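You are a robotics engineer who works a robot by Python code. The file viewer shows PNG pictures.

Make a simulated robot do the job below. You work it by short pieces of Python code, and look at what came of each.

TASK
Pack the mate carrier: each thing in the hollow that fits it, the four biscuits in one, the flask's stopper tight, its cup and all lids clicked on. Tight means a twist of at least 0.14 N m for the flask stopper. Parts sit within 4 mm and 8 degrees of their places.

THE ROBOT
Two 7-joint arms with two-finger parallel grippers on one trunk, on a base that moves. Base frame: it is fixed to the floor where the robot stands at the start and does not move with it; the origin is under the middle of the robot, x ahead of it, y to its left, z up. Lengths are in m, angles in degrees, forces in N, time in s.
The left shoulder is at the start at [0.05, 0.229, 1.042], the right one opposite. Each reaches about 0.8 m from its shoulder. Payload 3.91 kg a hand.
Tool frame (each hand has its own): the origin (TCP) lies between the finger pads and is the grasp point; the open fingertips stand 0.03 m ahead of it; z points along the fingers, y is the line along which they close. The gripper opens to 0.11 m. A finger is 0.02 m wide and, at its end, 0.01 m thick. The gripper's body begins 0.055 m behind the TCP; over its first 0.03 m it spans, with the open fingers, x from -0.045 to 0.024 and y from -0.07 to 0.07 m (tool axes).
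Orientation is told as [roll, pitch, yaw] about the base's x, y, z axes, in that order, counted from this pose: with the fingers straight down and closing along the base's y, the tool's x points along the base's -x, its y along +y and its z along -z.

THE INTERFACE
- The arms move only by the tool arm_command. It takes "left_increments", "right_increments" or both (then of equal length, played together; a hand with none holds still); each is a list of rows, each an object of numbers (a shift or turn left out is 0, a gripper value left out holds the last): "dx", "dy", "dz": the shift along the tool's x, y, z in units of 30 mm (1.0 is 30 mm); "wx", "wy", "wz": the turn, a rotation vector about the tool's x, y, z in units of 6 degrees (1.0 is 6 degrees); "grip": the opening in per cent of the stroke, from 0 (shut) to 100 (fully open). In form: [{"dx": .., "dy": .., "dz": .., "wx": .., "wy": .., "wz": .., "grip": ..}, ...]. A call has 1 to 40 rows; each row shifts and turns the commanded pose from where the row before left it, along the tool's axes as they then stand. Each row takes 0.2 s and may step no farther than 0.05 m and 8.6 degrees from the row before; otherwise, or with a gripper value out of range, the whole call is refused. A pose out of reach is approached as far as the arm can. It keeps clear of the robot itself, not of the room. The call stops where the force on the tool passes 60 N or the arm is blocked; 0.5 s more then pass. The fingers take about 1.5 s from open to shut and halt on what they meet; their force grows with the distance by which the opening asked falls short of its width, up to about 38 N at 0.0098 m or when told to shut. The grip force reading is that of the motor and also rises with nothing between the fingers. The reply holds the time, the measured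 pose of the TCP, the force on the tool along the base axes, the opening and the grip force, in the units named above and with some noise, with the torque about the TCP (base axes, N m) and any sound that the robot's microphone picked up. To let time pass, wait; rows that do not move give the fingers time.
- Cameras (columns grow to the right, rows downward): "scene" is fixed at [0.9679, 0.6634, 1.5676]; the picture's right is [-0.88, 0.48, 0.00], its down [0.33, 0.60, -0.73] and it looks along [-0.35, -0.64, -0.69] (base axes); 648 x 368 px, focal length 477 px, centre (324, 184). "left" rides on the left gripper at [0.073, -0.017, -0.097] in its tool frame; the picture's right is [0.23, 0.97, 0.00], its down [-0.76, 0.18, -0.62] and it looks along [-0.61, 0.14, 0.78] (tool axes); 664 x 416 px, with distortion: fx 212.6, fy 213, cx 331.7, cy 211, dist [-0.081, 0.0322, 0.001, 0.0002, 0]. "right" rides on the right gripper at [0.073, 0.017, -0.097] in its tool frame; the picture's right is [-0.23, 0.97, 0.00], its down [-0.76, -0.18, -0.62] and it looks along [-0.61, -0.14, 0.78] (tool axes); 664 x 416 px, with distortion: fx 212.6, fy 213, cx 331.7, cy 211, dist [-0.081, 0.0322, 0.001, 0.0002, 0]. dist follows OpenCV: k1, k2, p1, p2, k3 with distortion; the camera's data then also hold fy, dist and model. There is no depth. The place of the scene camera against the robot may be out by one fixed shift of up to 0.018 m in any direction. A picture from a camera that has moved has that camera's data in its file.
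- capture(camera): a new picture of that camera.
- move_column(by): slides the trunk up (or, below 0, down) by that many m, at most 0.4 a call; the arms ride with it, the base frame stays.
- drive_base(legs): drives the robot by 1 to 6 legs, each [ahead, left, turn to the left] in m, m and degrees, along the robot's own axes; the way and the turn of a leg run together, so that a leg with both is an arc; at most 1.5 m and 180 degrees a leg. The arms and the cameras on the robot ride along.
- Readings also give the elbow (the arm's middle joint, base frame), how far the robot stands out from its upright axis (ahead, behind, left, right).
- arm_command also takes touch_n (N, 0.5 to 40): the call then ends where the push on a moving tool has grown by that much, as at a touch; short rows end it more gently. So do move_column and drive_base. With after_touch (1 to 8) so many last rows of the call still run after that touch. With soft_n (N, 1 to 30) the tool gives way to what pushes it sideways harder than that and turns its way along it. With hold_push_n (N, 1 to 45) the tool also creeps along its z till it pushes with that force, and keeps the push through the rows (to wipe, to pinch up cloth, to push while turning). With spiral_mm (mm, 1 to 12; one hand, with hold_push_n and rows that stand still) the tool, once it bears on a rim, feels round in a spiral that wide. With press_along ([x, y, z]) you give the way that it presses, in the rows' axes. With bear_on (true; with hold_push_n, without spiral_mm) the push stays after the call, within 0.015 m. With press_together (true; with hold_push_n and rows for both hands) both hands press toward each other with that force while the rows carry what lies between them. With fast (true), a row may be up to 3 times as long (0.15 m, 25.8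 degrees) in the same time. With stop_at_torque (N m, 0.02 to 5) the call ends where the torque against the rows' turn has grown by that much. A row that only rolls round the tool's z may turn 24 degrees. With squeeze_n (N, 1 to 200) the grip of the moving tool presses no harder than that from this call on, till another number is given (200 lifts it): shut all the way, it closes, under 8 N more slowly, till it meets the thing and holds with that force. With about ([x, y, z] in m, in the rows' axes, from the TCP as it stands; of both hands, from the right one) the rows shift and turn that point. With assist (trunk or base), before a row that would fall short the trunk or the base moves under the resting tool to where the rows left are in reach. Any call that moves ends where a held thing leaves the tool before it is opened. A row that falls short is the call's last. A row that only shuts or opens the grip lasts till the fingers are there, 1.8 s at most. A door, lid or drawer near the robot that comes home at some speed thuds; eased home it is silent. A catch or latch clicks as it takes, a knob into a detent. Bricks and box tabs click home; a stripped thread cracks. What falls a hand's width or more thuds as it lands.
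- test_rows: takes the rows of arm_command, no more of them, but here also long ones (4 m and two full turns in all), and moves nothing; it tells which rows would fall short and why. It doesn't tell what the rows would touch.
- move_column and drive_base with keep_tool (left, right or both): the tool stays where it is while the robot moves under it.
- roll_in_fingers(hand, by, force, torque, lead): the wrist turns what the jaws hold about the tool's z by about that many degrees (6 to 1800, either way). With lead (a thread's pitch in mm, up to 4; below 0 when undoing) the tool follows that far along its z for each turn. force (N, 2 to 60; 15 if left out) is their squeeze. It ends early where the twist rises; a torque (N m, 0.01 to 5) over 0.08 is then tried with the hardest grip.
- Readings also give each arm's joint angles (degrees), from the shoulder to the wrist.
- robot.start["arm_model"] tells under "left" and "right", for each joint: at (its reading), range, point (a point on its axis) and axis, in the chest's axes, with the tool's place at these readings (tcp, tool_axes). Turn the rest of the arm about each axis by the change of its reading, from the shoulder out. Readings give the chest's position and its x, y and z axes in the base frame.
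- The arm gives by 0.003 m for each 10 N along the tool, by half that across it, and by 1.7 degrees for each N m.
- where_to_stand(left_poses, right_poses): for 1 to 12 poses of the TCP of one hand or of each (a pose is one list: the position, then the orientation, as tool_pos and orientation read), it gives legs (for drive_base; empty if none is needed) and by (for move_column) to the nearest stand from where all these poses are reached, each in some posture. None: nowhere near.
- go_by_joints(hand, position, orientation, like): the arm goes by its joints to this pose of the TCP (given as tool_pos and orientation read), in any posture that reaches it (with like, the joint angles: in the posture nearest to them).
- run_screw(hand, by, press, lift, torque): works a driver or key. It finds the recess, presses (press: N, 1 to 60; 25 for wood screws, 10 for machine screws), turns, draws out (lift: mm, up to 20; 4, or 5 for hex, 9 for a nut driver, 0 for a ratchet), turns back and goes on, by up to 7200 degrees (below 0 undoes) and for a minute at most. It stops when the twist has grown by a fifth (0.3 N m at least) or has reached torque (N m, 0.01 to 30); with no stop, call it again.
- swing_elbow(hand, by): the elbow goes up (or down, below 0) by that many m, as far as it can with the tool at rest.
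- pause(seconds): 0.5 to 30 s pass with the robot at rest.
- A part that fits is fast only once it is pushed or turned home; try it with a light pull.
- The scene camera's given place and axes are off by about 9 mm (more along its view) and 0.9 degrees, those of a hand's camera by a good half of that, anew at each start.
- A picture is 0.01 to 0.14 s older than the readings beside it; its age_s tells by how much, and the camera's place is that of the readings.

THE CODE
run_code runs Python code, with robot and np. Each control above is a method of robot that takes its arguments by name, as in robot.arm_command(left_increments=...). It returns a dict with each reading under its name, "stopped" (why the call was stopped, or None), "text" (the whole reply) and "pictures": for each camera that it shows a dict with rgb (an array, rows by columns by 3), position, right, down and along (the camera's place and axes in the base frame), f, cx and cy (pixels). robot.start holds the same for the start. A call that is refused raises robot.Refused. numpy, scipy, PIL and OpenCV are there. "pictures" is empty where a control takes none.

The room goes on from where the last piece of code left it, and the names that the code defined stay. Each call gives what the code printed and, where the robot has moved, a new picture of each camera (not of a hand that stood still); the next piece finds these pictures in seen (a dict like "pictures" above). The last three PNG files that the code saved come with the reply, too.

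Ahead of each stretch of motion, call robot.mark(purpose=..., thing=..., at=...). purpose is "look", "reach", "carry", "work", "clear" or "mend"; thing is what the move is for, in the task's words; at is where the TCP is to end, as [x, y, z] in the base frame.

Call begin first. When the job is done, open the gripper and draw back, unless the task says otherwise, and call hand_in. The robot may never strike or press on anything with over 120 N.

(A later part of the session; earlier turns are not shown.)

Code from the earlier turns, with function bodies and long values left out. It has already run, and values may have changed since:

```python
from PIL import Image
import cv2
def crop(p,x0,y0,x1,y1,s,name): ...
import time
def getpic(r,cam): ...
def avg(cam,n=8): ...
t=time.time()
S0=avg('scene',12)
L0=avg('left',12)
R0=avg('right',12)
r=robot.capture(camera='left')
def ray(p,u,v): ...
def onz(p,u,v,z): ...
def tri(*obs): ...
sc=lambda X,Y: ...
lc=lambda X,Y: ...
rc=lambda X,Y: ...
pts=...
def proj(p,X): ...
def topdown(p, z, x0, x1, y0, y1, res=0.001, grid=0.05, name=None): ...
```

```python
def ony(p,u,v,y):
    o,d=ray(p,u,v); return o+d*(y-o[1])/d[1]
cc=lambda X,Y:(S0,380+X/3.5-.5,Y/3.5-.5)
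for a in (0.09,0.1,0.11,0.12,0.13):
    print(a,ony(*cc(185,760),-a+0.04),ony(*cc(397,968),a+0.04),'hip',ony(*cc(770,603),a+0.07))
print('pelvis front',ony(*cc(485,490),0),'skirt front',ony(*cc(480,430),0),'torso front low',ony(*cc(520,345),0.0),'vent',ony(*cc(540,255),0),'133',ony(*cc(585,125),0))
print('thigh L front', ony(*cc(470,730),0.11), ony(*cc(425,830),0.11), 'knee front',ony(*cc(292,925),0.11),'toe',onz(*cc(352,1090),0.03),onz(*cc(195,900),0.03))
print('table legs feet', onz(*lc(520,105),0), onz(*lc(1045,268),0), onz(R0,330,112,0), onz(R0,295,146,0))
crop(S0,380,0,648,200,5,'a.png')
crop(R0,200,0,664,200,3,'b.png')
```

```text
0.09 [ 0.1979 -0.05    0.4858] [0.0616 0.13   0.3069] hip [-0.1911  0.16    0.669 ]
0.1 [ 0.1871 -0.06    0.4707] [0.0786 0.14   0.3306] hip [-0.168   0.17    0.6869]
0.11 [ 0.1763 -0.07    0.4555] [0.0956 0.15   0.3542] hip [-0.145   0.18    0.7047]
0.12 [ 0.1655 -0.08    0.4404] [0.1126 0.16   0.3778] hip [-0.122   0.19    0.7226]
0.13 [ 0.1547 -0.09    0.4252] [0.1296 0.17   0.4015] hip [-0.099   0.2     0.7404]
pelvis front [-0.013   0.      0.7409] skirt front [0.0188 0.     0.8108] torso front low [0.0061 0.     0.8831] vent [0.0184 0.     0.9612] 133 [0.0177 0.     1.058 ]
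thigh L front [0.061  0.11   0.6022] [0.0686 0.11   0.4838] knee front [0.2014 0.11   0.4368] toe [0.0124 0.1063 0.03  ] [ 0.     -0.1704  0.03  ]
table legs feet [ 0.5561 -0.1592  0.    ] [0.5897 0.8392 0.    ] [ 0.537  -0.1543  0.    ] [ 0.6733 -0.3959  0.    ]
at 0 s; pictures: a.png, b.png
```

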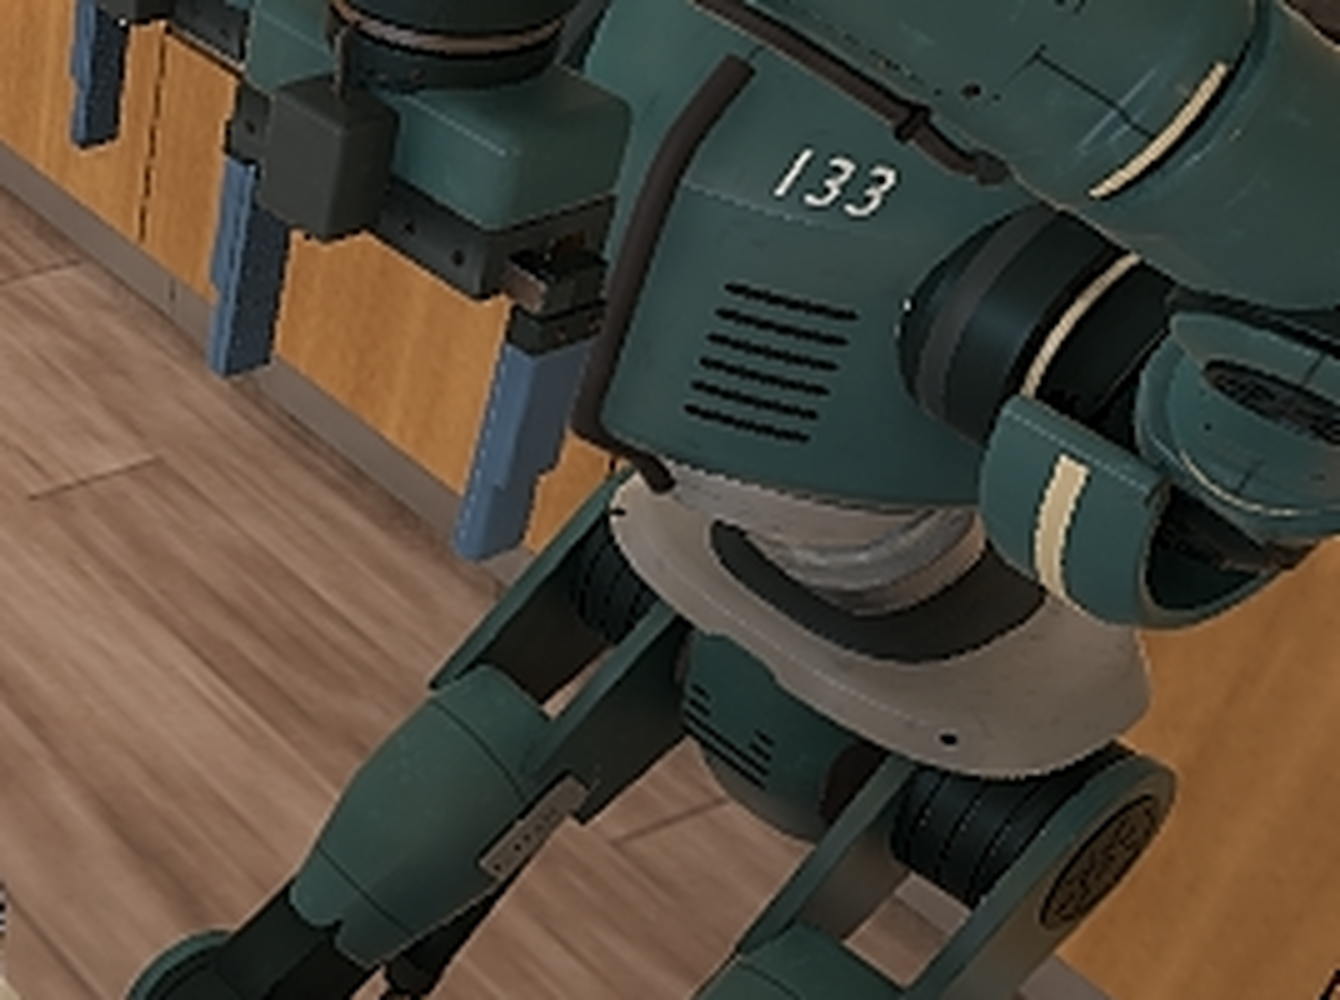

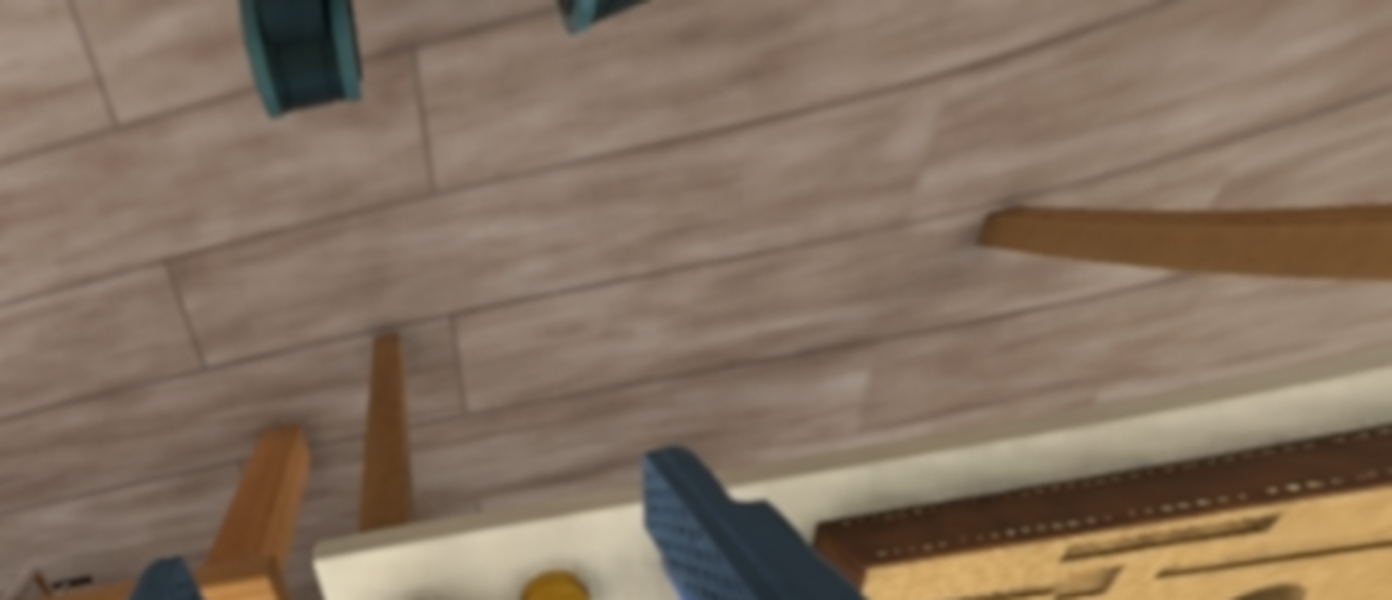

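```python
from scipy.spatial.transform import Rotation as Rot, Slerp
from scipy.optimize import least_squares
AM=robot.start['arm_model']
R0T=np.array([[-1,0,0],[0,1,0],[0,0,-1.]])
def Rof(o): return Rot.from_euler('xyz',o,degrees=True).as_matrix()@R0T
def oof(R): return Rot.from_matrix(R@R0T.T).as_euler('xyz',degrees=True)
def rodr(a,t):
    K=np.array([[0,-a[2],a[1]],[a[2],0,-a[0]],[-a[1],a[0],0]]); return np.eye(3)+np.sin(t)*K+(1-np.cos(t))*K@K
AMn={h:{k:np.array(v) for k,v in AM[h].items()} for h in AM}
for h in AMn: AMn[h]['axis']=AMn[h]['axis']/np.linalg.norm(AMn[h]['axis'],axis=1)[:,None]
def fk(h,q):
    m=AMn[h]; R=np.eye(3); t=np.zeros(3); ps=[];ax=[]
    for i in range(7):
        ps.append(R@m['point'][i]+t); ax.append(R@m['axis'][i])
        Ri=rodr(m['axis'][i],np.radians(q[i]-m['at'][i])); p=m['point'][i]
        t=t+R@(p-Ri@p); R=R@Ri
    return R@m['tcp']+t, R@m['tool_axes'].T, np.array(ps), np.array(ax)
def ik(h,p,R,q0,it=60,mid=0.15):
    m=AMn[h]; q=np.array(q0,float); lo,hi=m['range'][:,0],m['range'][:,1]
    for k in range(it):
        x,Rx,ps,ax=fk(h,q)
        e=np.r_[p-x,0.3*Rot.from_matrix(R@Rx.T).as_rotvec()]
        J=np.vstack([np.cross(ax,x-ps).T,0.3*ax.T])
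        Ji=J.T@np.linalg.inv(J@J.T+1e-4*np.eye(6))
        g=np.exp(-(q-lo)/15)-np.exp(-(hi-q)/15)
        dq=Ji@e+(np.eye(7)-Ji@J)@g*(mid if k<it-8 else 0)
        s=min(1,0.4/max(1e-9,np.abs(dq).max()))
        q=np.clip(q+np.degrees(dq*s),lo,hi)
    x,Rx,ps,ax=fk(h,q)
    err=np.linalg.norm(np.r_[p-x,0.3*Rot.from_matrix(R@Rx.T).as_rotvec()])
    return q,err,np.minimum(q-lo,hi-q),ps
def tochest(st,p,R):
    Rz=Rot.from_euler('z',st[2],degrees=True).as_matrix()
    return Rz.T@(np.array(p)-[st[0],st[1],st[3]]),Rz.T@R
poses={'teal':([0.985,-0.025,0.885],[0,-10,0]),'biglid':([0.975,-0.13,0.85],[0,-15,-20]),'bar':([0.93,0.04,0.85],[0,0,90]),
'stopper':([0.925,0.16,0.84],[0,0,0]),'flask':([0.855,-0.12,1.04],[0,0,0]),'flaskup':([0.85,-0.12,1.12],[0,0,0]),'flaskin':([0.735,0.48,1.12],[0,0,45]),
'gourd':([0.57,-0.135,0.9],[0,0,0]),'sugar':([0.55,0.08,0.9],[0,0,0]),'bisc':([0.56,-0.03,0.84],[0,0,0]),'slotbar':([0.565,0.36,0.895],[0,0,90]),'slot2':([0.6,0.44,0.895],[0,0,90]),'slot1':([0.595,0.26,0.895],[0,0,90]),
'n3':([0.65,0.445,0.97],[0,0,45]),'f1':([0.725,0.2,0.9],[0,0,0])}
qn=[60,10,-60,90,-30,70,-60]
for st in [(0.33,0.33,0,1.18),(0.33,0.28,15,1.18),(0.33,0.22,25,1.18)]:
    print(st)
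    for k,(p,o) in poses.items():
        q,err,mg,ps=ik('right',*tochest(st,p,Rof(o)),qn)
        print('  ',k,round(err,4),np.round(q),round(mg.min()),'wrist',np.round(ps[5],2),'elb',np.round(ps[3],2))
r=robot.where_to_stand(right_poses=[list(p)+list(o) for k,(p,o) in list(poses.items()) if k not in('f1','flask','stopper')]); print(r['text'])
```

```text
(0.33, 0.33, 0, 1.18)
   teal 0.0146 [  79.   29.  -89.   34.  -92.   70. -172.] 0 wrist [ 0.62 -0.35 -0.11] elb [ 0.33 -0.36 -0.05]
   biglid 0.0 [  74.   31.  -83.   21.  -97.   62. -169.] 3 wrist [ 0.6  -0.44 -0.15] elb [ 0.32 -0.37 -0.08]
   bar 0.4084 [  78.   31.  -96.   50.  -90.   74. -172.] 0 wrist [ 0.6  -0.29 -0.14] elb [ 0.32 -0.37 -0.06]
   stopper 0.0 [  76.   19.  -93.   51.  -96.   76. -147.] 25 wrist [ 0.59 -0.17 -0.15] elb [ 0.34 -0.31 -0.07]
   flask 0.0 [  98.   59.  -93.   69.  -87.   95. -170.] 2 wrist [ 0.52 -0.45  0.05] elb [ 0.23 -0.48  0.02]
   flaskup 0.0 [ 112.   56. -101.   65.  -82.  102. -171.] 1 wrist [ 0.52 -0.45  0.13] elb [ 0.23 -0.48  0.07]
   flaskin 0.0 [ 113.  -13.  -94.   65.  -66.   92. -147.] 10 wrist [0.4  0.15 0.13] elb [ 0.32 -0.14  0.11]
   gourd 0.0 [  37.  111.  -69.  125.  -93.   56. -161.] 11 wrist [ 0.24 -0.46 -0.09] elb [-0.   -0.52  0.08]
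   sugar 0.0545 [  51.   79.  -79.  144. -117.   83. -107.] 0 wrist [ 0.25 -0.27 -0.1 ] elb [ 0.11 -0.53 -0.05]
   bisc 0.0 [  32.   95.  -73.  135. -118.   59. -131.] 9 wrist [ 0.23 -0.36 -0.15] elb [ 0.05 -0.54  0.01]
   slotbar 0.0 [  87.    4. -107.  122. -102.   77. -151.] 21 wrist [ 0.23  0.03 -0.09] elb [ 0.36 -0.23 -0.02]
   slot2 0.0 [  86.   -7. -104.  102.  -97.   78. -159.] 13 wrist [ 0.27  0.11 -0.09] elb [ 0.35 -0.17 -0.03]
   slot1 0.0 [  92.   25. -114.  132. -104.   72. -161.] 11 wrist [ 0.26 -0.07 -0.09] elb [ 0.34 -0.34  0.  ]
   n3 0.0 [  95.   -5.  -98.   96.  -86.   81. -124.] 18 wrist [ 0.32  0.12 -0.02] elb [ 0.36 -0.18  0.02]
   f1 0.0 [  81.   39.  -96.  113. -102.   82. -105.] 31 wrist [ 0.4  -0.13 -0.09] elb [ 0.3  -0.41 -0.04]
(0.33, 0.28, 15, 1.18)
   teal 0.0 [  72.   57.  -81.   66. -100.   71. -156.] 16 wrist [ 0.52 -0.46 -0.11] elb [ 0.23 -0.48 -0.05]
   biglid 0.0 [  62.   64.  -74.   61. -105.   63. -145.] 27 wrist [ 0.48 -0.53 -0.15] elb [ 0.19 -0.5  -0.07]
   bar 0.3266 [  80.   54. -100.   74.  -91.   70. -172.] 0 wrist [ 0.52 -0.39 -0.14] elb [ 0.25 -0.47 -0.04]
   stopper 0.0 [  72.   40.  -88.   72. -100.   76. -132.] 39 wrist [ 0.54 -0.27 -0.15] elb [ 0.29 -0.41 -0.08]
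   flask 0.0 [  78.   83.  -67.   89.  -92.  101. -159.] 13 wrist [ 0.4  -0.52  0.05] elb [ 0.11 -0.53 -0.  ]
   flaskup 0.0 [ 107.   80.  -86.   86.  -89.  111. -159.] 4 wrist [ 0.4  -0.52  0.13] elb [ 0.12 -0.53  0.02]
   flaskin 0.0 [ 113.   -3.  -96.   70.  -66.   91. -138.] 20 wrist [0.44 0.09 0.13] elb [ 0.33 -0.19  0.12]
   gourd 0.0 [  34.  130.  -87.  137.  -98.   37. -153.] 7 wrist [ 0.12 -0.46 -0.09] elb [-0.05 -0.48  0.15]
   sugar 0.154 [  43.   92.  -83.  144. -128.   78.  -90.] 0 wrist [ 0.21 -0.31 -0.13] elb [ 0.06 -0.54 -0.01]
   bisc 0.0151 [  31.  107.  -90.  144. -136.   48. -108.] 0 wrist [ 0.14 -0.37 -0.15] elb [ 0.01 -0.53  0.06]
   slotbar 0.0 [  85.    9. -106.  122. -103.   79. -139.] 22 wrist [ 0.25  0.02 -0.09] elb [ 0.36 -0.26 -0.03]
   slot2 0.0 [  85.   -1. -103.  102.  -98.   78. -150.] 22 wrist [ 0.3   0.08 -0.09] elb [ 0.36 -0.2  -0.03]
   slot1 0.0 [  84.   31. -108.  137. -109.   79. -147.] 7 wrist [ 0.25 -0.09 -0.09] elb [ 0.32 -0.37 -0.03]
   n3 0.0 [  95.    2.  -98.   98.  -86.   81. -115.] 25 wrist [ 0.35  0.08 -0.02] elb [ 0.36 -0.22  0.02]
   f1 0.0 [  77.   51.  -94.  123. -104.   83.  -92.] 21 wrist [ 0.36 -0.18 -0.09] elb [ 0.25 -0.46 -0.05]
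(0.33, 0.22, 25, 1.18)
   teal 0.0 [  63.   69.  -73.   79. -103.   72. -144.] 28 wrist [ 0.46 -0.48 -0.11] elb [ 0.17 -0.51 -0.05]
   biglid 0.0 [  52.   78.  -70.   77. -105.   60. -131.] 41 wrist [ 0.4  -0.55 -0.15] elb [ 0.12 -0.53 -0.05]
   bar 0.2703 [  80.   64. -102.   85.  -93.   69. -172.] 0 wrist [ 0.47 -0.42 -0.14] elb [ 0.2  -0.5  -0.03]
   stopper 0.0 [  69.   48.  -85.   80. -102.   77. -122.] 38 wrist [ 0.51 -0.31 -0.15] elb [ 0.26 -0.45 -0.08]
   flask 0.0 [  51.   99.  -47.  102.  -84.   93. -150.] 22 wrist [ 0.33 -0.53  0.05] elb [ 0.03 -0.54  0.03]
   flaskup 0.0 [  52.   95.  -31.   99.  -83.  110. -149.] 5 wrist [ 0.33 -0.53  0.13] elb [ 0.05 -0.54  0.02]
   flaskin 0.0 [ 112.   -1.  -98.   66.  -66.   92. -134.] 22 wrist [0.48 0.06 0.13] elb [ 0.34 -0.2   0.11]
   gourd 0.024 [  26.  136.  -97.  144. -119.   24. -129.] 0 wrist [ 0.07 -0.44 -0.09] elb [-0.04 -0.46  0.19]
   sugar 0.1902 [  48.   84.  -93.  144. -135.   85.  -69.] 0 wrist [ 0.21 -0.29 -0.15] elb [ 0.09 -0.54 -0.03]
   bisc 0.0833 [  33.  106. -102.  144. -152.   52.  -86.] 0 wrist [ 0.11 -0.36 -0.17] elb [ 0.01 -0.53  0.05]
   slotbar 0.0 [  84.    8. -104.  117. -102.   79. -134.] 27 wrist [ 0.27  0.03 -0.09] elb [ 0.36 -0.25 -0.04]
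   slot2 0.0 [  84.   -0. -102.   96.  -97.   79. -147.] 23 wrist [ 0.34  0.09 -0.09] elb [ 0.36 -0.21 -0.03]
   slot1 0.0 [  83.   29. -106.  134. -108.   81. -138.] 10 wrist [ 0.26 -0.08 -0.09] elb [ 0.33 -0.36 -0.04]
   n3 0.0 [  95.    3.  -99.   93.  -86.   82. -111.] 26 wrist [ 0.39  0.07 -0.02] elb [ 0.36 -0.23  0.02]
   f1 0.0 [  77.   53.  -94.  125. -105.   83.  -81.] 19 wrist [ 0.35 -0.19 -0.09] elb [ 0.25 -0.46 -0.05]
legs: None
by: None
at 0 s; pictures: scene
```

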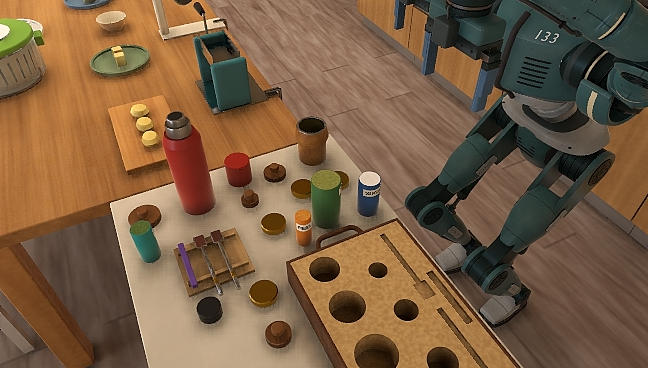

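```python
def Ryt(yaw,tilt=0):
    # yaw about base z, then tilt about the closing axis; tilt>0: fingers lean toward the tool's +x (camera side)
    return Rof([0,0,yaw])@Rot.from_euler('y',tilt,degrees=True).as_matrix()
poses={'teal':([0.985,-0.025,0.885],Ryt(-180,0)),'biglid':([0.975,-0.13,0.85],Ryt(-195,0)),'bar':([0.93,0.04,0.85],Ryt(-90)),
'straw':([0.89,0.05,0.85],Ryt(-270)),'flaskup':([0.85,-0.12,1.12],Ryt(-90)),'flaskin':([0.735,0.48,1.11],Ryt(-45)),
'gourd':([0.57,-0.135,0.9],Ryt(-180)),'sugar':([0.55,0.08,0.9],Ryt(-180)),'sugarup':([0.56,0.1,0.98],Ryt(-180)),'bisc':([0.56,-0.03,0.84],Ryt(-180)),'slotbar':([0.565,0.36,0.895],Ryt(-90)),'slot2':([0.6,0.46,0.895],Ryt(-90)),'slot1':([0.595,0.28,0.895],Ryt(-90))}
def best(h,st,p,R):
    b=None
    for q7 in (-90,90):
        o=ik(h,*tochest(st,p,R),[70,40,-90,90,-95,75,q7],it=30,mid=0.3)
        if b is None or o[1]<b[1]-1e-4: b=o
    return b
t=time.time()
for st in [(0.30,0.36,15,1.17),(0.33,0.38,15,1.17),(0.35,0.40,15,1.17),(0.34,0.38,25,1.17),(0.36,0.42,20,1.17),(0.36,0.40,10,1.15),(0.28,0.25,15,1.15)]:
    print(st)
    out=[]
    for k,(p,R) in poses.items():
        q,err,mg,ps=best('right',st,p,R)
        out.append('%s:%s j%d/%d e%d'%(k,('ERR%.3f'%err if err>1e-3 else 'ok'),mg.argmin()+1,mg.min(),q[3]))
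    print('   ',' | '.join(out))
print(time.time()-t)
```

```text
(0.3, 0.36, 15, 1.17)
    teal:ok j4/7 e9 | biglid:ERR0.036 j4/0 e2 | bar:ok j6/39 e59 | straw:ok j6/40 e74 | flaskup:ok j6/4 e64 | flaskin:ok j6/25 e83 | gourd:ok j2/18 e120 | sugar:ERR0.087 j4/0 e144 | sugarup:ERR0.105 j4/0 e144 | bisc:ok j4/10 e133 | slotbar:ok j4/9 e134 | slot2:ok j4/31 e112 | slot1:ok j4/3 e140
(0.33, 0.38, 15, 1.17)
    teal:ok j6/34 e38 | biglid:ERR0.019 j4/2 e4 | bar:ok j6/40 e68 | straw:ok j6/41 e82 | flaskup:ok j6/1 e69 | flaskin:ok j6/26 e93 | gourd:ok j2/13 e119 | sugar:ERR0.117 j4/0 e144 | sugarup:ERR0.140 j4/0 e144 | bisc:ok j4/9 e134 | slotbar:ok j4/3 e140 | slot2:ok j4/24 e119 | slot1:ERR0.028 j4/0 e144
(0.35, 0.4, 15, 1.17)
    teal:ok j6/35 e45 | biglid:ERR0.012 j4/1 e3 | bar:ok j6/41 e73 | straw:ok j6/42 e86 | flaskup:ok j6/0 e70 | flaskin:ok j6/26 e100 | gourd:ok j2/12 e116 | sugar:ERR0.121 j4/0 e144 | sugarup:ERR0.149 j4/0 e144 | bisc:ok j4/11 e132 | slotbar:ERR0.015 j4/0 e144 | slot2:ok j4/18 e125 | slot1:ERR0.069 j4/0 e144
(0.34, 0.38, 25, 1.17)
    teal:ok j6/37 e56 | biglid:ok j4/23 e25 | bar:ok j6/45 e80 | straw:ok j6/47 e92 | flaskup:ok j6/15 e76 | flaskin:ok j6/25 e104 | gourd:ok j2/6 e117 | sugar:ERR0.155 j4/0 e144 | sugarup:ERR0.131 j2/0 e144 | bisc:ok j4/9 e134 | slotbar:ERR0.035 j4/0 e144 | slot2:ok j4/15 e128 | slot1:ERR0.102 j4/0 e144
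(0.36, 0.42, 20, 1.17)
    teal:ok j6/36 e52 | biglid:ERR0.006 j4/12 e14 | bar:ok j6/44 e78 | straw:ok j6/46 e90 | flaskup:ok j6/3 e71 | flaskin:ok j6/26 e110 | gourd:ok j2/8 e111 | sugar:ERR0.106 j4/0 e144 | sugarup:ERR0.100 j2/0 e144 | bisc:ok j4/14 e129 | slotbar:ERR0.075 j4/0 e144 | slot2:ok j4/10 e133 | slot1:ERR0.133 j4/0 e144
(0.36, 0.4, 10, 1.15)
    teal:ok j6/32 e44 | biglid:ERR0.011 j4/1 e3 | bar:ok j6/38 e73 | straw:ok j6/38 e85 | flaskup:ok j6/1 e68 | flaskin:ok j6/26 e95 | gourd:ok j2/13 e118 | sugar:ERR0.133 j4/0 e144 | sugarup:ERR0.137 j4/0 e144 | bisc:ok j4/8 e135 | slotbar:ERR0.009 j4/0 e144 | slot2:ok j4/20 e123 | slot1:ERR0.064 j4/0 e144
(0.28, 0.25, 15, 1.15)
    teal:ok j4/21 e23 | biglid:ERR0.012 j4/16 e18 | bar:ok j6/36 e57 | straw:ok j6/36 e72 | flaskup:ok j6/7 e72 | flaskin:ok j2/9 e44 | gourd:ok j4/7 e136 | sugar:ERR0.080 j4/0 e144 | sugarup:ERR0.065 j4/0 e144 | bisc:ERR0.008 j4/0 e144 | slotbar:ok j4/30 e113 | slot2:ok j2/17 e85 | slot1:ok j4/20 e123
1.8668196201324463
at 0 s; pictures: none, as the robot has not moved
```

```python
def show(r,h=None):
    for l in r['text'].split('\n'):
        if h and (l.startswith('left' if h=='right' else 'right') or l.startswith(('stands','chest axes','trunk','robot x'))): continue
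        print(l)
V={'L0':L0,'R0':R0}
robot.mark(purpose='reach',thing='mate carrier',at=[0.63,0.27,1.228])
r=robot.move_column(by=0.13); print(r['stopped'],r['chest position'])
V['L1']=avg('left',8); V['R1']=avg('right',8)
r=robot.drive_base(legs=[[0.313,0.240,15]]); show(r)
V['L2']=avg('left',8); V['R2']=avg('right',8)
last=r
```

```text
None [0.0004, -0.0009, 1.172]
clock: 5.1
left_tool_pos: [0.7072, 0.5705, 1.3009]
left_orientation: [0.1, 0.0, 14.2]
left_contact_force: [0.3, 0.0, 0.0]
left_torque: [0.05, 0.02, -0.02]
left_opening: 0.1103
left_grip_force: 0.0
left_joint angles: [129.9, 25.7, -97.2, 62.7, -61.5, 115.1, -138.7]
left_elbow: [0.4593, 0.6757, 1.3535]
right_tool_pos: [0.6329, 0.2602, 1.2275]
right_orientation: [0.0, 0.0, 14.2]
right_contact_force: [-0.3, 0.2, -0.1]
right_torque: [0.0, 0.0, 0.04]
right_opening: 0.11
right_grip_force: 0.1
right_joint angles: [111.3, 29.5, -66.8, 105.8, -60.2, 115.1, -93.0]
right_elbow: [0.6639, -0.0055, 1.2799]
trunk travel left (down, up): [-0.392, 0.111]
robot x, y, heading: [0.2801, 0.2735, 13.9]
stands out: [0.534, 0.295, 0.412, 0.432]
chest position: [0.2802, 0.2727, 1.1716]
chest axes: [[0.9696, 0.2447, -0.0002], [-0.2447, 0.9696, -0.0002], [0.0001, 0.0002, 1.0]]
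at 5 s; pictures: scene, right, left
```

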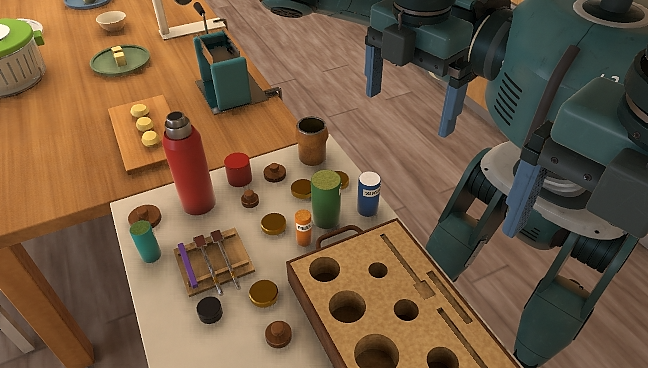

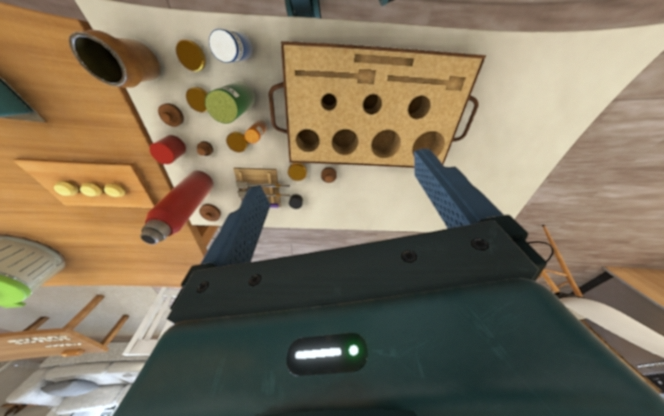

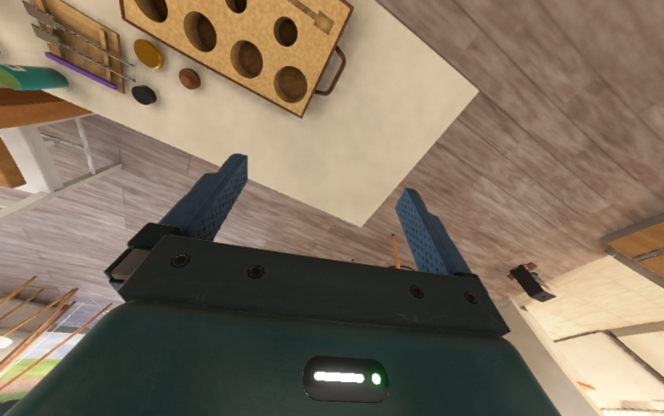

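```python
V['S0']=S0; V['S2']=avg('scene',8)
CAL={c:np.zeros(6) for c in 'SLR'}
def cor(p,c,extra=None):
    k=CAL[c] if isinstance(c,str) else c
    if extra is not None: k=k+extra
    M=np.stack([p['right'],p['down'],p['along']],1); U,_,Vt=np.linalg.svd(M); M=U@Vt
    M2=M@Rot.from_rotvec(k[3:]).as_matrix(); q=dict(p)
    q['position']=p['position']+M@k[:3]; q['right'],q['down'],q['along']=M2.T
    return q
def W(n): return cor(V[n],n[0])
s_=lambda X,Y:('S0',)+sc(X,Y)[1:]; l_=lambda X,Y:('L0',)+lc(X,Y)[1:]; r_=lambda X,Y:('R0',)+rc(X,Y)[1:]
OBS={'tc':[s_(1148,172),l_(96,55),r_(100,228)],'tc2':[('L0',585.5,185.5),('L2',479,92)],
'car_fr':[s_(932,810),l_(616,570),('R2',289,162)],'car_fl':[r_(1400,446),('L2',303,117)],
'f1':[s_(1123,846),l_(678,532),('R2',307,140)],'f2':[s_(1238,1032),l_(776,552),('R2',345,141),('L2',200,31)],
'f3':[s_(1383,1270),l_(882,575),r_(1137,416),('R2',386,143),('L2',247,59)],'f4':[r_(1352,392),('L2',291,84)],
'n1':[s_(1390,850),l_(761,460),('R2',329,101)],'n2':[l_(871,486),r_(1125,325),('R2',372,103),('S0',405.8,309.3)],'n3':[r_(1350,293),('R2',419,106),('L2',286,31)],
'sugar':[s_(1349,393),l_(516,298),('R2',222,43)],'gourd':[s_(1058,127),l_(138,266),r_(249,438),('R2',97,58)],'yerba':[s_(1130,398),('R2',222,105)],
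'orange':[s_(1015,574),l_(530,503),('R2',252,135)],'cup':[s_(685,303),l_(235,478),('R2',162,152)],'flask':[s_(376,79),('R2',149,239)]}
names=list(OBS)
X0=np.array([tri(*[(V[n],u,v) for n,u,v in OBS[k]])[0] for k in names])
SIG={'S':np.r_[[0.012]*3,[0.012]*3],'L':np.r_[[0.0035]*3,[0.006]*3],'R':np.r_[[0.0035]*3,[0.006]*3]}
def res(x):
    cal={c:x[6*i:6*i+6] for i,c in enumerate('SLR')}; X=x[18:].reshape(-1,3)
    C={n:cor(V[n],cal[n[0]]) for n in V}; o=[]
    for k,Xk in zip(names,X):
        for n,u,v in OBS[k]: o+=list((proj(C[n],Xk)-[u,v])/0.6)
    return np.r_[o,np.concatenate([cal[c]/SIG[c] for c in 'SLR'])]
s=least_squares(res,np.r_[np.zeros(18),X0.ravel()],x_scale=0.01)
for i,c in enumerate('SLR'): CAL[c]=s.x[6*i:6*i+6]; print(c,CAL[c][:3],np.degrees(CAL[c][3:]))
PT=dict(zip(names,s.x[18:].reshape(-1,3)))
for k in PT: print(k,PT[k])
print(np.sqrt(np.mean(s.fun**2)),np.abs(s.fun).max())
crop(V['R2'],60,20,360,250,5,'a.png'); crop(V['L2'],0,0,370,150,4,'b.png'); crop(V['L1'],120,30,480,260,4,'c.png')
```

```text
S [-0.009   0.0162  0.009 ] [ 0.0279 -0.2488 -0.0572]
L [ 0.0035 -0.0011  0.0008] [-0.0709  0.2574  0.0836]
R [-0.0031  0.0023 -0.0019] [-0.2299  0.0457  0.1835]
tc [ 0.4981 -0.2002  0.7938]
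tc2 [0.5365 0.9275 0.7832]
car_fr [0.7863 0.1602 0.8504]
car_fl [0.7969 0.5428 0.8472]
f1 [0.7326 0.2062 0.8491]
f2 [0.7345 0.2915 0.8487]
f3 [0.7379 0.3873 0.8481]
f4 [0.7401 0.4907 0.848 ]
n1 [0.6497 0.2547 0.8503]
n2 [0.6522 0.3447 0.8492]
n3 [0.6553 0.4458 0.8472]
sugar [0.5543 0.0755 0.8859]
gourd [ 0.5793 -0.1376  0.893 ]
yerba [0.6466 0.057  0.9078]
orange [0.7149 0.0886 0.871 ]
cup [ 0.7625 -0.1525  0.847 ]
flask [ 0.8738 -0.1155  1.0312]
0.49576315860527614 1.3500848995325097
at 5 s; pictures: a.png, b.png, c.png
```

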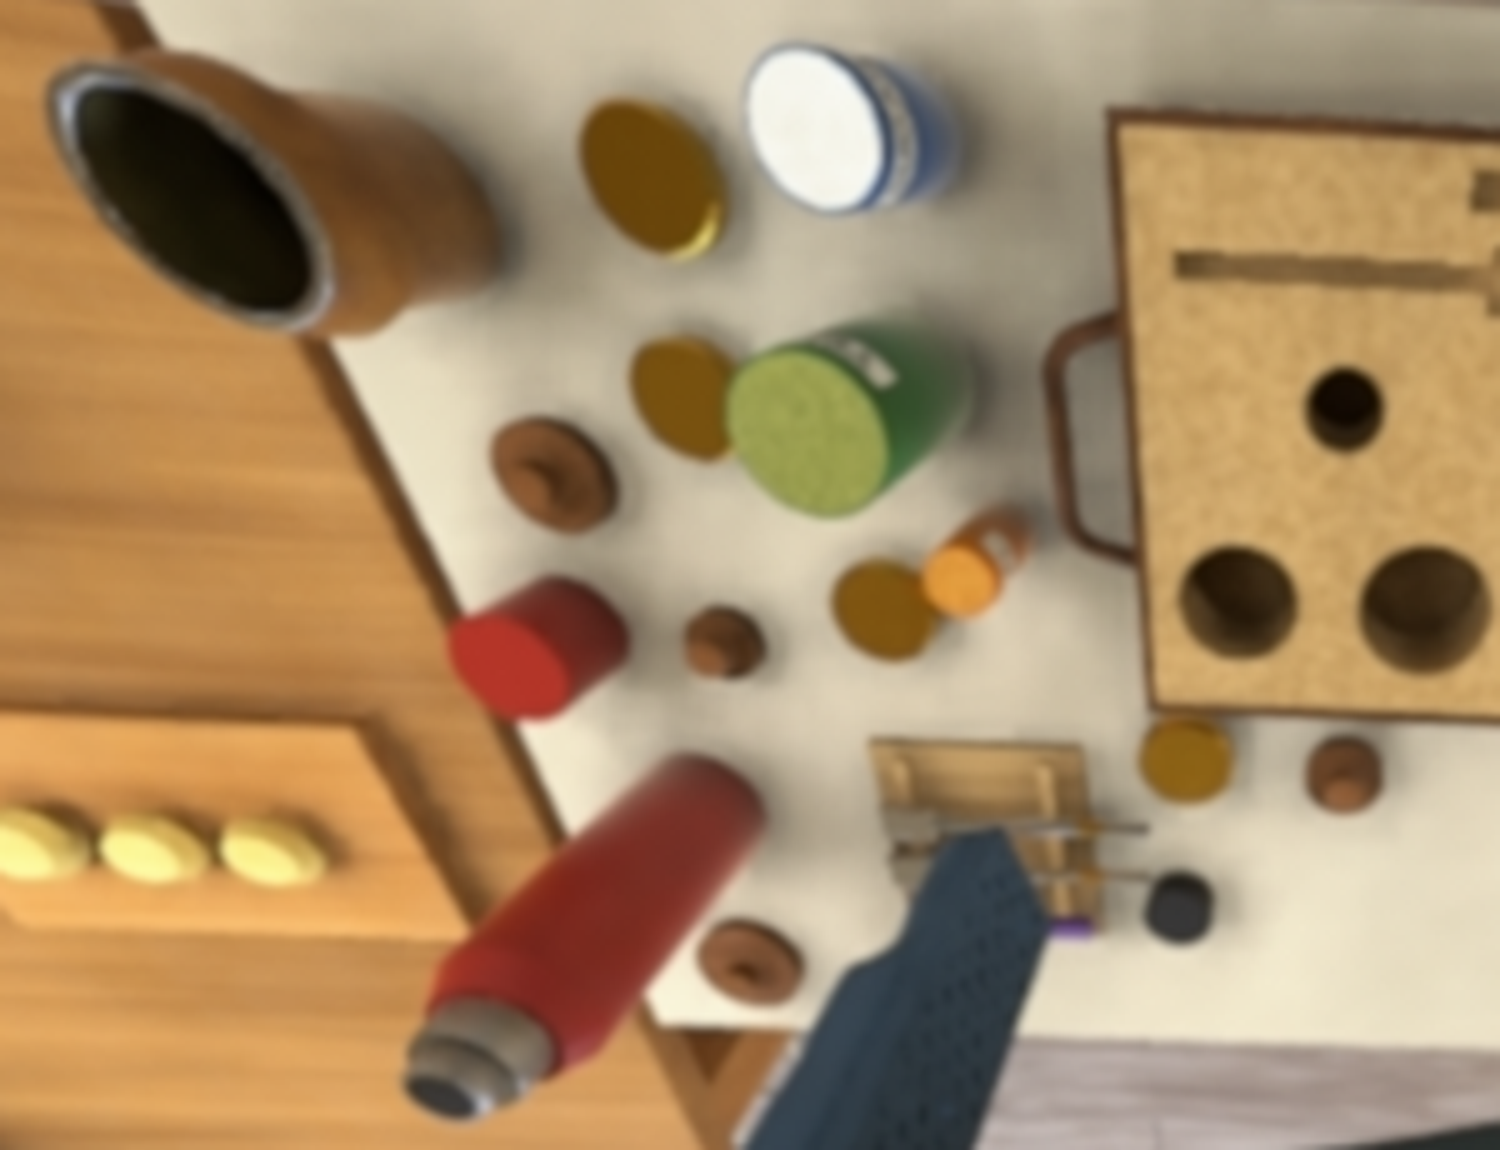

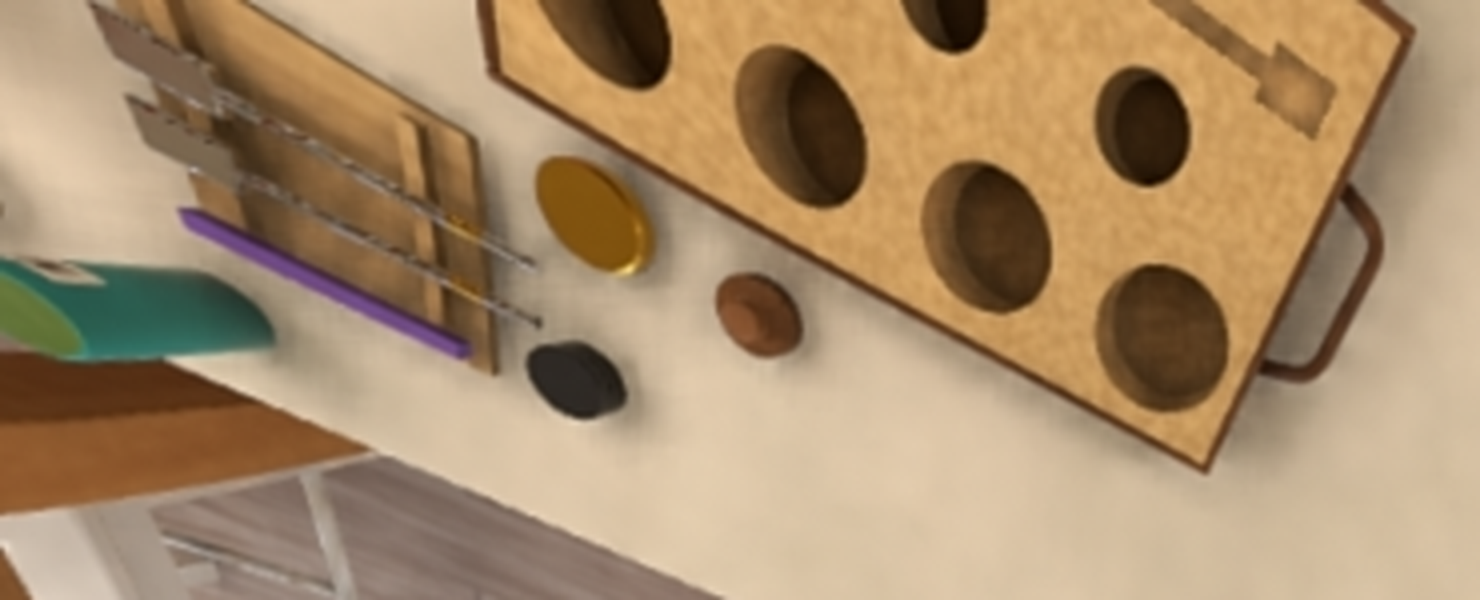

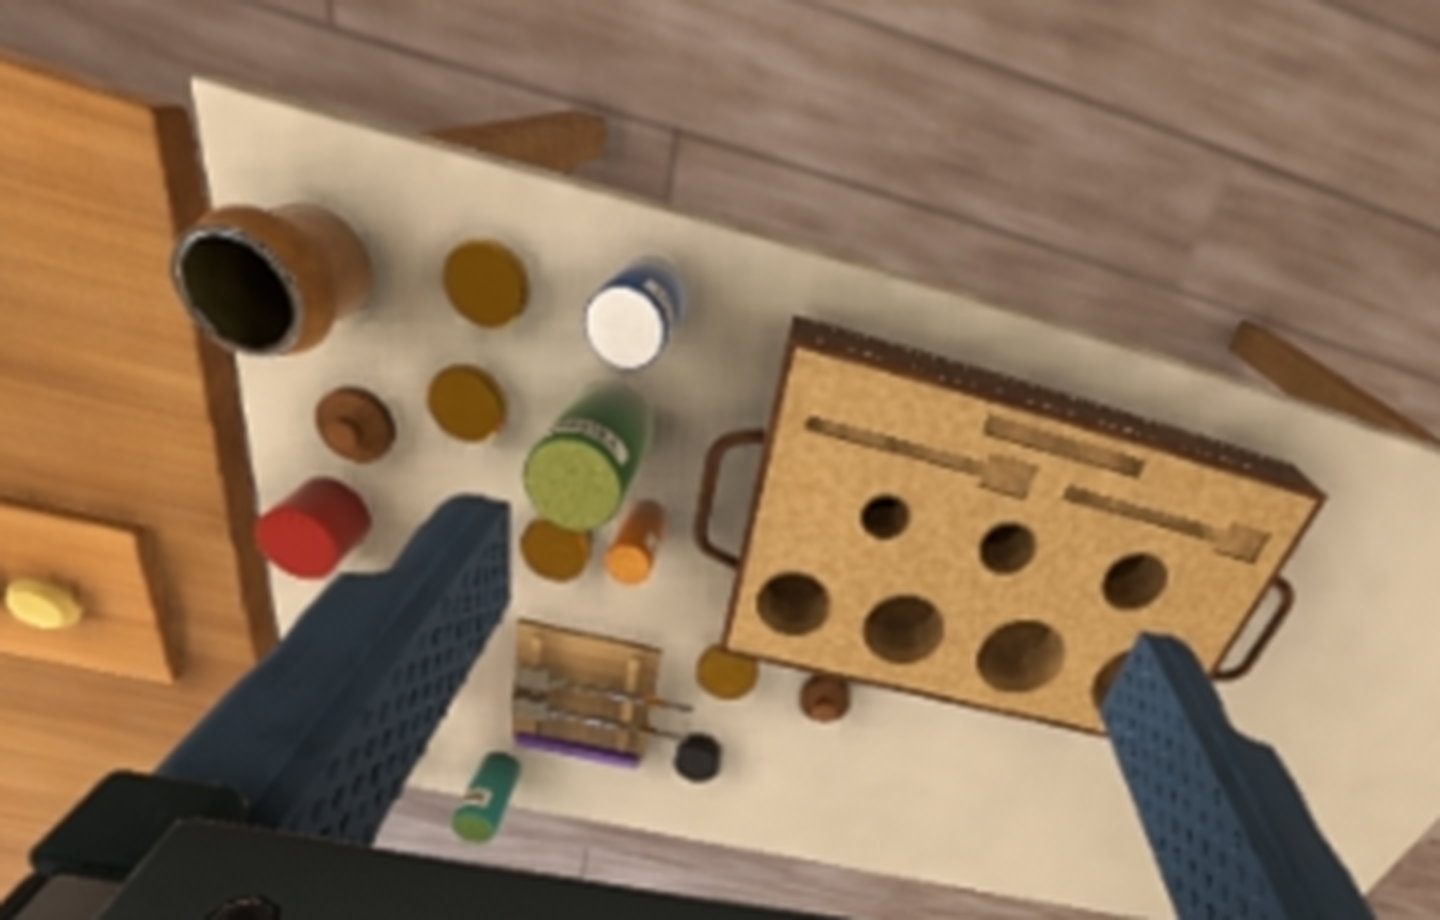

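```python
from scipy.ndimage import map_coordinates, gaussian_filter1d
def norm_xy(p,uv):
    uv=np.asarray(uv,float).reshape(-1,2)
    if 'dist' in p:
        K=np.array([[p['f'],0,p['cx']],[0,p['fy'],p['cy']],[0,0,1]])
        return cv2.undistortPointsIter(uv[:,None],K,np.array(p['dist']),None,None,(3,100,1e-10))[:,0]
    return (uv-[p['cx'],p['cy']])/p['f']
def back(p,xy,z):
    d=xy[:,:1]*p['right']+xy[:,1:]*p['down']+p['along']
    return p['position']+d*((z-p['position'][2])/d[:,2])[:,None]
def sample(img,uv):
    return np.stack([map_coordinates(img[...,c].astype(float),[uv[...,1],uv[...,0]],order=1,mode='nearest') for c in range(3)],-1)
def edge_search(p,uv,n,w=2.5,thr=8):
    ts=np.arange(-w-2,w+2.01,0.125)
    prof=sample(p['rgb'],uv[:,None]+ts[None,:,None]*n[:,None])
    g=np.linalg.norm(gaussian_filter1d(prof,4.5,axis=1,order=1),axis=2)*8
    g2=g[:,16:-16]; i=g2.argmax(1); ok=(i>0)&(i<g2.shape[1]-1)&(g2.max(1)>thr); i=i+16
    e=uv+ts[i][:,None]*n; ar=np.arange(len(uv))
    H,Wd=p['rgb'].shape[:2]; ok&=(e[:,0]>3)&(e[:,0]<Wd-4)&(e[:,1]>3)&(e[:,1]<H-4)
    return e,ok,prof[ar,i-15],prof[ar,i+15]
def circ(c,a): return np.stack([c[0]+c[3]*np.cos(a),c[1]+c[3]*np.sin(a),np.full(len(a),c[2])],1)
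def circ_edges(p,c,N=48,w=2.5,test=None,a0=0,a1=360,thr=8):
    a=np.radians(np.linspace(a0,a1,N,endpoint=False)); X=circ(c,a); uv=proj(p,X); t=proj(p,circ(c,a+0.01))-proj(p,circ(c,a-0.01))
    n=np.stack([t[:,1],-t[:,0]],1); n/=np.linalg.norm(n,axis=1)[:,None]+1e-12
    o=proj(p,circ([c[0],c[1],c[2],c[3]+0.001],a))-uv; sc_=(o*n).sum(1); n*=np.sign(sc_)[:,None]
    e,ok,ci,co=edge_search(p,np.clip(uv,-50,800),n,w,thr)
    ok&=((X-p['position'])@p['along'])>0.03
    if test: ok&=test(ci,co)
    return e[ok],np.abs(sc_[ok])*1000
def isgrip(c): return (c[:,2]>c[:,0]*0.97)&(c.max(1)<140)
def cork(c): return (c[:,0]>140)&(c[:,0]>c[:,2]*1.6)&(c[:,1]>c[:,0]*0.65)
holetest=lambda ci,co: cork(co)&(ci[:,0]<co[:,0]-12)&(ci[:,0]>ci[:,2]*1.5)&(ci[:,0]>ci[:,1]*1.1)&(ci[:,1]>ci[:,0]*0.5)
nog=lambda ci,co: ~isgrip(ci)&~isgrip(co)
HOLES=['n1','n2','n3','f1','f2','f3','f4']
C={k:np.r_[PT[k][:2],0.849,0.0178+0.0035*i] for i,k in enumerate(HOLES)}
C['sugar']=np.r_[PT['sugar'],0.0215]; C['yerba']=np.r_[PT['yerba'],0.0285]; C['gourd_in']=np.r_[PT['gourd'],0.029]
TEST={k:holetest for k in HOLES}
TEST['sugar']=lambda ci,co:(ci.min(1)>170)
TEST['yerba']=lambda ci,co:nog(ci,co)&(ci[:,1]>ci[:,2]*1.4)&(ci[:,0]>100)
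TEST['gourd_in']=lambda ci,co:(ci.max(1)<55)&(co.max(1)>70)
ED={}
def collect(views,feats,w=2.5,minn=14):
    for n in views:
        p=W(n)
        for k in feats:
            e,s_=circ_edges(p,C[k],w=w,test=TEST[k])
            if len(e)>=minn: ED[(n,k)]=(norm_xy(p,e),s_,e)
            else: ED.pop((n,k),None)
VX={}
def W(n): return cor(V[n],n[0],VX.get(n))
def BA(verbose=True):
    feats=sorted({k for n,k in ED}); views=sorted({n for n,k in ED if n[0]!='S'})
    nf=len(feats)
    x0=np.r_[np.concatenate([CAL[c] for c in 'SLR']),C['f1'][2],0,0,0,np.concatenate([C[k] for k in feats]),np.concatenate([VX.get(n,np.zeros(6)) for n in views])]
    def un(x):
        return {c:x[6*i:6*i+6] for i,c in enumerate('SLR')},x[18],dict(zip('SLR',x[19:22])),dict(zip(feats,x[22:22+4*nf].reshape(-1,4))),dict(zip(views,x[22+4*nf:].reshape(-1,6)))
    def f(x,det=False):
        cal,zc,b,F,vx=un(x); cams={n:cor(V[n],cal[n[0]],vx.get(n)) for n in {n for n,k in ED}}; o={}
        for (n,k),(xy,s_,e) in ED.items():
            c=F[k]; X=back(cams[n],xy,c[2]); rr=(np.hypot(X[:,0]-c[0],X[:,1]-c[1])-c[3])*s_
            if k in HOLES: rr=rr-b[n[0]]*100
            o[(n,k)]=rr
        if det: return o
        rr=np.concatenate([v/(0.35 if k[1] in HOLES else 0.8) for k,v in o.items()]); rr=np.sign(rr)*np.sqrt(2*np.log1p(rr**2/2))
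        return np.r_[rr,np.concatenate([cal[c]/SIG[c] for c in 'SLR']),[(F[k][2]-zc)/5e-5 for k in feats if k in HOLES],x[19:22]/0.003,np.concatenate([vx[n]/np.r_[[0.0002]*3,[0.0004]*3] for n in views]),EXTRA(cal,zc)]
    s=least_squares(f,x0,x_scale=0.001,max_nfev=30)
    cal,zc,b,F,vx=un(s.x); CAL.update(cal); C.update(F); VX.update(vx)
    sd=np.sqrt(np.diag(np.linalg.inv(s.jac.T@s.jac))); cs,zs,bs,Fs,_=un(sd)
    if verbose:
        for c in 'SLR': print(c,cal[c][:3]*1e3,np.degrees(cal[c][3:]),'sd',np.round(cs[c][:3]*1e3,2),np.round(np.degrees(cs[c][3:]),2),'bias',round(b[c]*100,2))
        for k in feats: print(k,C[k],'sd',np.round(Fs[k]*1e3,2))
        d=f(s.x,True)
        for n in sorted({n for n,k in ED}): print(n,np.round(VX.get(n,np.zeros(6))*1e3,2),' '.join('%s:%d/%.2f'%(k,len(v),np.sqrt(np.mean(v**2))) for (m,k),v in d.items() if m==n))
EXTRA=lambda cal,zc:[]
vs=['S0','L0','L1','L2','R0','R1','R2']
collect(vs,list(C),3); BA(False); collect(vs,list(C),1.5); BA()
```

```text
S [ 0.8084 12.8059 11.2843] [-0.2184 -0.7786  0.1539] sd [3.29 2.9  2.65] [0.1  0.15 0.11] bias 0.12
L [ 4.1452 -2.1108  0.8997] [0.0544 0.3995 0.0837] sd [2.22 2.34 2.35] [0.08 0.08 0.07] bias -0.1
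R [-2.3989  2.2834 -2.8796] [0.1007 0.1038 0.3716] sd [2.3  2.34 2.37] [0.07 0.06 0.06] bias -0.29
f1 [0.7312 0.2077 0.8498 0.0274] sd [2.47 2.55 2.51 0.12]
f2 [0.7338 0.293  0.8499 0.031 ] sd [2.41 2.5  2.51 0.11]
f3 [0.7368 0.3881 0.8498 0.0345] sd [2.35 2.45 2.51 0.12]
f4 [0.7399 0.4903 0.8498 0.0381] sd [2.3  2.42 2.51 0.13]
gourd_in [ 0.5804 -0.1365  0.8912  0.0289] sd [2.61 2.64 2.52 0.12]
n1 [0.6485 0.2556 0.8499 0.0167] sd [2.35 2.42 2.51 0.11]
n2 [0.6513 0.346  0.8499 0.0203] sd [2.29 2.38 2.51 0.11]
n3 [0.6544 0.4461 0.8498 0.0239] sd [2.23 2.33 2.51 0.1 ]
sugar [0.5547 0.076  0.8841 0.0215] sd [2.4  2.45 2.54 0.12]
yerba [0.6464 0.0569 0.908  0.0292] sd [2.5  2.55 2.51 0.15]
L0 [-0.2  -0.03 -0.07  0.06 -0.37 -0.14] n1:36/0.11 n2:43/0.09 n3:16/0.06 f1:46/0.11 f2:48/0.12 f3:45/0.13 sugar:48/0.14 yerba:26/0.50 gourd_in:39/0.41
L1 [ 0.06  0.2   0.19 -0.52  0.21 -0.15] n1:33/0.11 n2:37/0.10 n3:42/0.11 f1:47/0.13 f2:48/0.12 f3:48/0.11 sugar:48/0.19 yerba:46/0.50 gourd_in:45/0.49
L2 [ 0.16 -0.18 -0.11  0.46  0.19  0.29] n3:40/0.12 f1:20/0.18 f2:47/0.14 f3:48/0.14 f4:48/0.17
R0 [ 0.11 -0.24 -0.1   0.44  0.47 -0.14] n1:29/0.14 n2:48/0.11 n3:48/0.13 f2:18/0.21 f3:48/0.16 f4:48/0.17 gourd_in:31/0.44
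R1 [-0.03 -0.05  0.08  0.12 -0.25  0.29] n1:37/0.11 n2:48/0.09 n3:48/0.12 f2:17/0.11 f3:48/0.11 f4:48/0.14 yerba:46/0.39 gourd_in:45/0.59
R2 [-0.08  0.3   0.01 -0.55 -0.21 -0.12] n1:48/0.11 n2:48/0.10 n3:48/0.09 f1:48/0.12 f2:48/0.09 f3:48/0.11 f4:32/0.12 sugar:48/0.16 yerba:43/0.37 gourd_in:43/0.43
S0 [0. 0. 0. 0. 0. 0.] n1:43/0.16 n2:38/0.13 n3:27/0.12 f1:38/0.15 f2:47/0.13 f3:31/0.14 sugar:48/0.19 yerba:46/0.36 gourd_in:47/0.46
at 5 s; pictures: none, as the robot has not moved
```

```python
def tiles(ims,name,ax=1): Image.fromarray(np.concatenate(ims,ax)).save(name)
tiles([topdown(W(n),0.812,0.81,0.99,-0.04,0.22,0.00035,0.02) for n in ('S0','L2')],'a.png')
tiles([topdown(W(n),0.8498,0.545,0.635,0.16,0.55,0.00027,0.02) for n in ('S0','L0','R2','L2')],'b.png',0)
def overlay(p,circs,box,s,name=None,pts=None,lines=None):
    x0,y0,x1,y1=[int(v) for v in box]; im=np.array(Image.fromarray(p['rgb']).crop((x0,y0,x1,y1)).resize((int((x1-x0)*s),int((y1-y0)*s)),Image.BICUBIC))
    T=lambda X:np.clip((proj(p,X)+.5-[x0,y0])*s,-5000,5000)
    for c in circs:
        for u,v in T(circ(c,np.linspace(0,2*np.pi,48,endpoint=False))): cv2.circle(im,(int(u),int(v)),1,(0,255,255),-1)
    for X in (pts if pts is not None else []):
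        u,v=T(np.array(X)); cv2.drawMarker(im,(int(u),int(v)),(255,0,255),cv2.MARKER_CROSS,12,1)
    for L in (lines or []):
        L=np.array(L)
        for a,b in zip(L[:-1],L[1:]):
            for u,v in T(np.linspace(a,b,max(3,int(np.linalg.norm(T(a)-T(b))/9)))): cv2.circle(im,(int(u),int(v)),1,(0,255,0),-1)
    if name: Image.fromarray(im).save(name)
    return im
# depths of hollows: score of floor-edge circle over z
for k in HOLES:
    out=[]
    for n in ('S0','L2','R2','L1'):
        p=W(n); c=C[k]; zs=np.arange(0.785,0.84,0.001); scs=[]
        for z in zs:
            a=np.linspace(0,2*np.pi,120); X=circ([c[0],c[1],z,c[3]],a); uv=proj(p,X)
            Xt=p['position']+(X-p['position'])*((c[2]-p['position'][2])/(z-p['position'][2]))
            m=(np.hypot(*(Xt[:,:2]-c[:2]).T)<c[3]-0.004)&(uv[:,1]>2)&(uv[:,1]<p['rgb'].shape[0]-2)
            if m.sum()<5: scs.append(0); continue
            X1=X+[0,0,0.003];X2=X-[0,0,0.003]
            scs.append(np.mean(sample(p['rgb'],proj(p,X1[m]))-sample(p['rgb'],proj(p,X2[m]))))
        i=np.argmax(np.abs(scs)); out.append('%s %.3f(%.0f)'%(n,zs[i],scs[i]))
    print(k,out)
l2=lambda X,Y:(W('L2'),X/4-.5,Y/4-.5); s0=lambda X,Y:(W('S0'),)+sc(X,Y)[1:]; l1=lambda X,Y:(W('L1'),120+X/4-.5,30+Y/4-.5); r2=lambda X,Y:(W('R2'),60+X/5-.5,20+Y/5-.5)
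print('tipA',tri(s0(693,942),l2(537,268),l1(692,710),r2(1148,828)))
print('tipB',tri(s0(604,968),l2(542,325)))
print('bar end',tri(s0(474,926),l2(466,349)),tri(s0(402,716),l2(181,212)))
print('table corner',tri(s0(1148,172),l1(192,76)),tri(s0(47,510),r2(657,1026)))
print('teal',tri(s0(204,637),l1(477,824)))
```

```text
n1 ['S0 0.810(9)', 'L2 0.785(0)', 'R2 0.831(9)', 'L1 0.785(-21)']
n2 ['S0 0.801(10)', 'L2 0.801(13)', 'R2 0.836(13)', 'L1 0.785(-9)']
n3 ['S0 0.801(9)', 'L2 0.801(7)', 'R2 0.839(14)', 'L1 0.785(-14)']
f1 ['S0 0.801(12)', 'L2 0.815(10)', 'R2 0.839(19)', 'L1 0.839(6)']
f2 ['S0 0.834(11)', 'L2 0.800(13)', 'R2 0.839(15)', 'L1 0.830(6)']
f3 ['S0 0.800(12)', 'L2 0.800(10)', 'R2 0.839(13)', 'L1 0.828(7)']
f4 ['S0 0.785(0)', 'L2 0.801(5)', 'R2 0.828(4)', 'L1 0.791(2)']
tipA (array([0.8763, 0.1447, 0.8103]), [0.00040508155726744644, 0.0006528619033068179, 0.0005912949985460695, 0.0015884446425197202])
tipB (array([0.909 , 0.142 , 0.8106]), [0.0021327668919184826, 0.0021327668919184986])
bar end (array([0.9452, 0.101 , 0.8105]), [0.0016406200905706339, 0.00164062009057058]) (array([ 0.9408, -0.0086,  0.8133]), [0.0006097469274451785, 0.0006097469274451239])
table corner (array([ 0.496 , -0.2028,  0.7873]), [0.0007249933479925504, 0.0007249933479925428]) (array([ 1.0462, -0.2201,  0.7927]), [0.000678698619398204, 0.0006786986193981611])
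teal (array([ 0.997 , -0.0243,  0.8743]), [0.0024445504582779267, 0.0024445504582779345])
at 5 s; pictures: a.png, b.png
```

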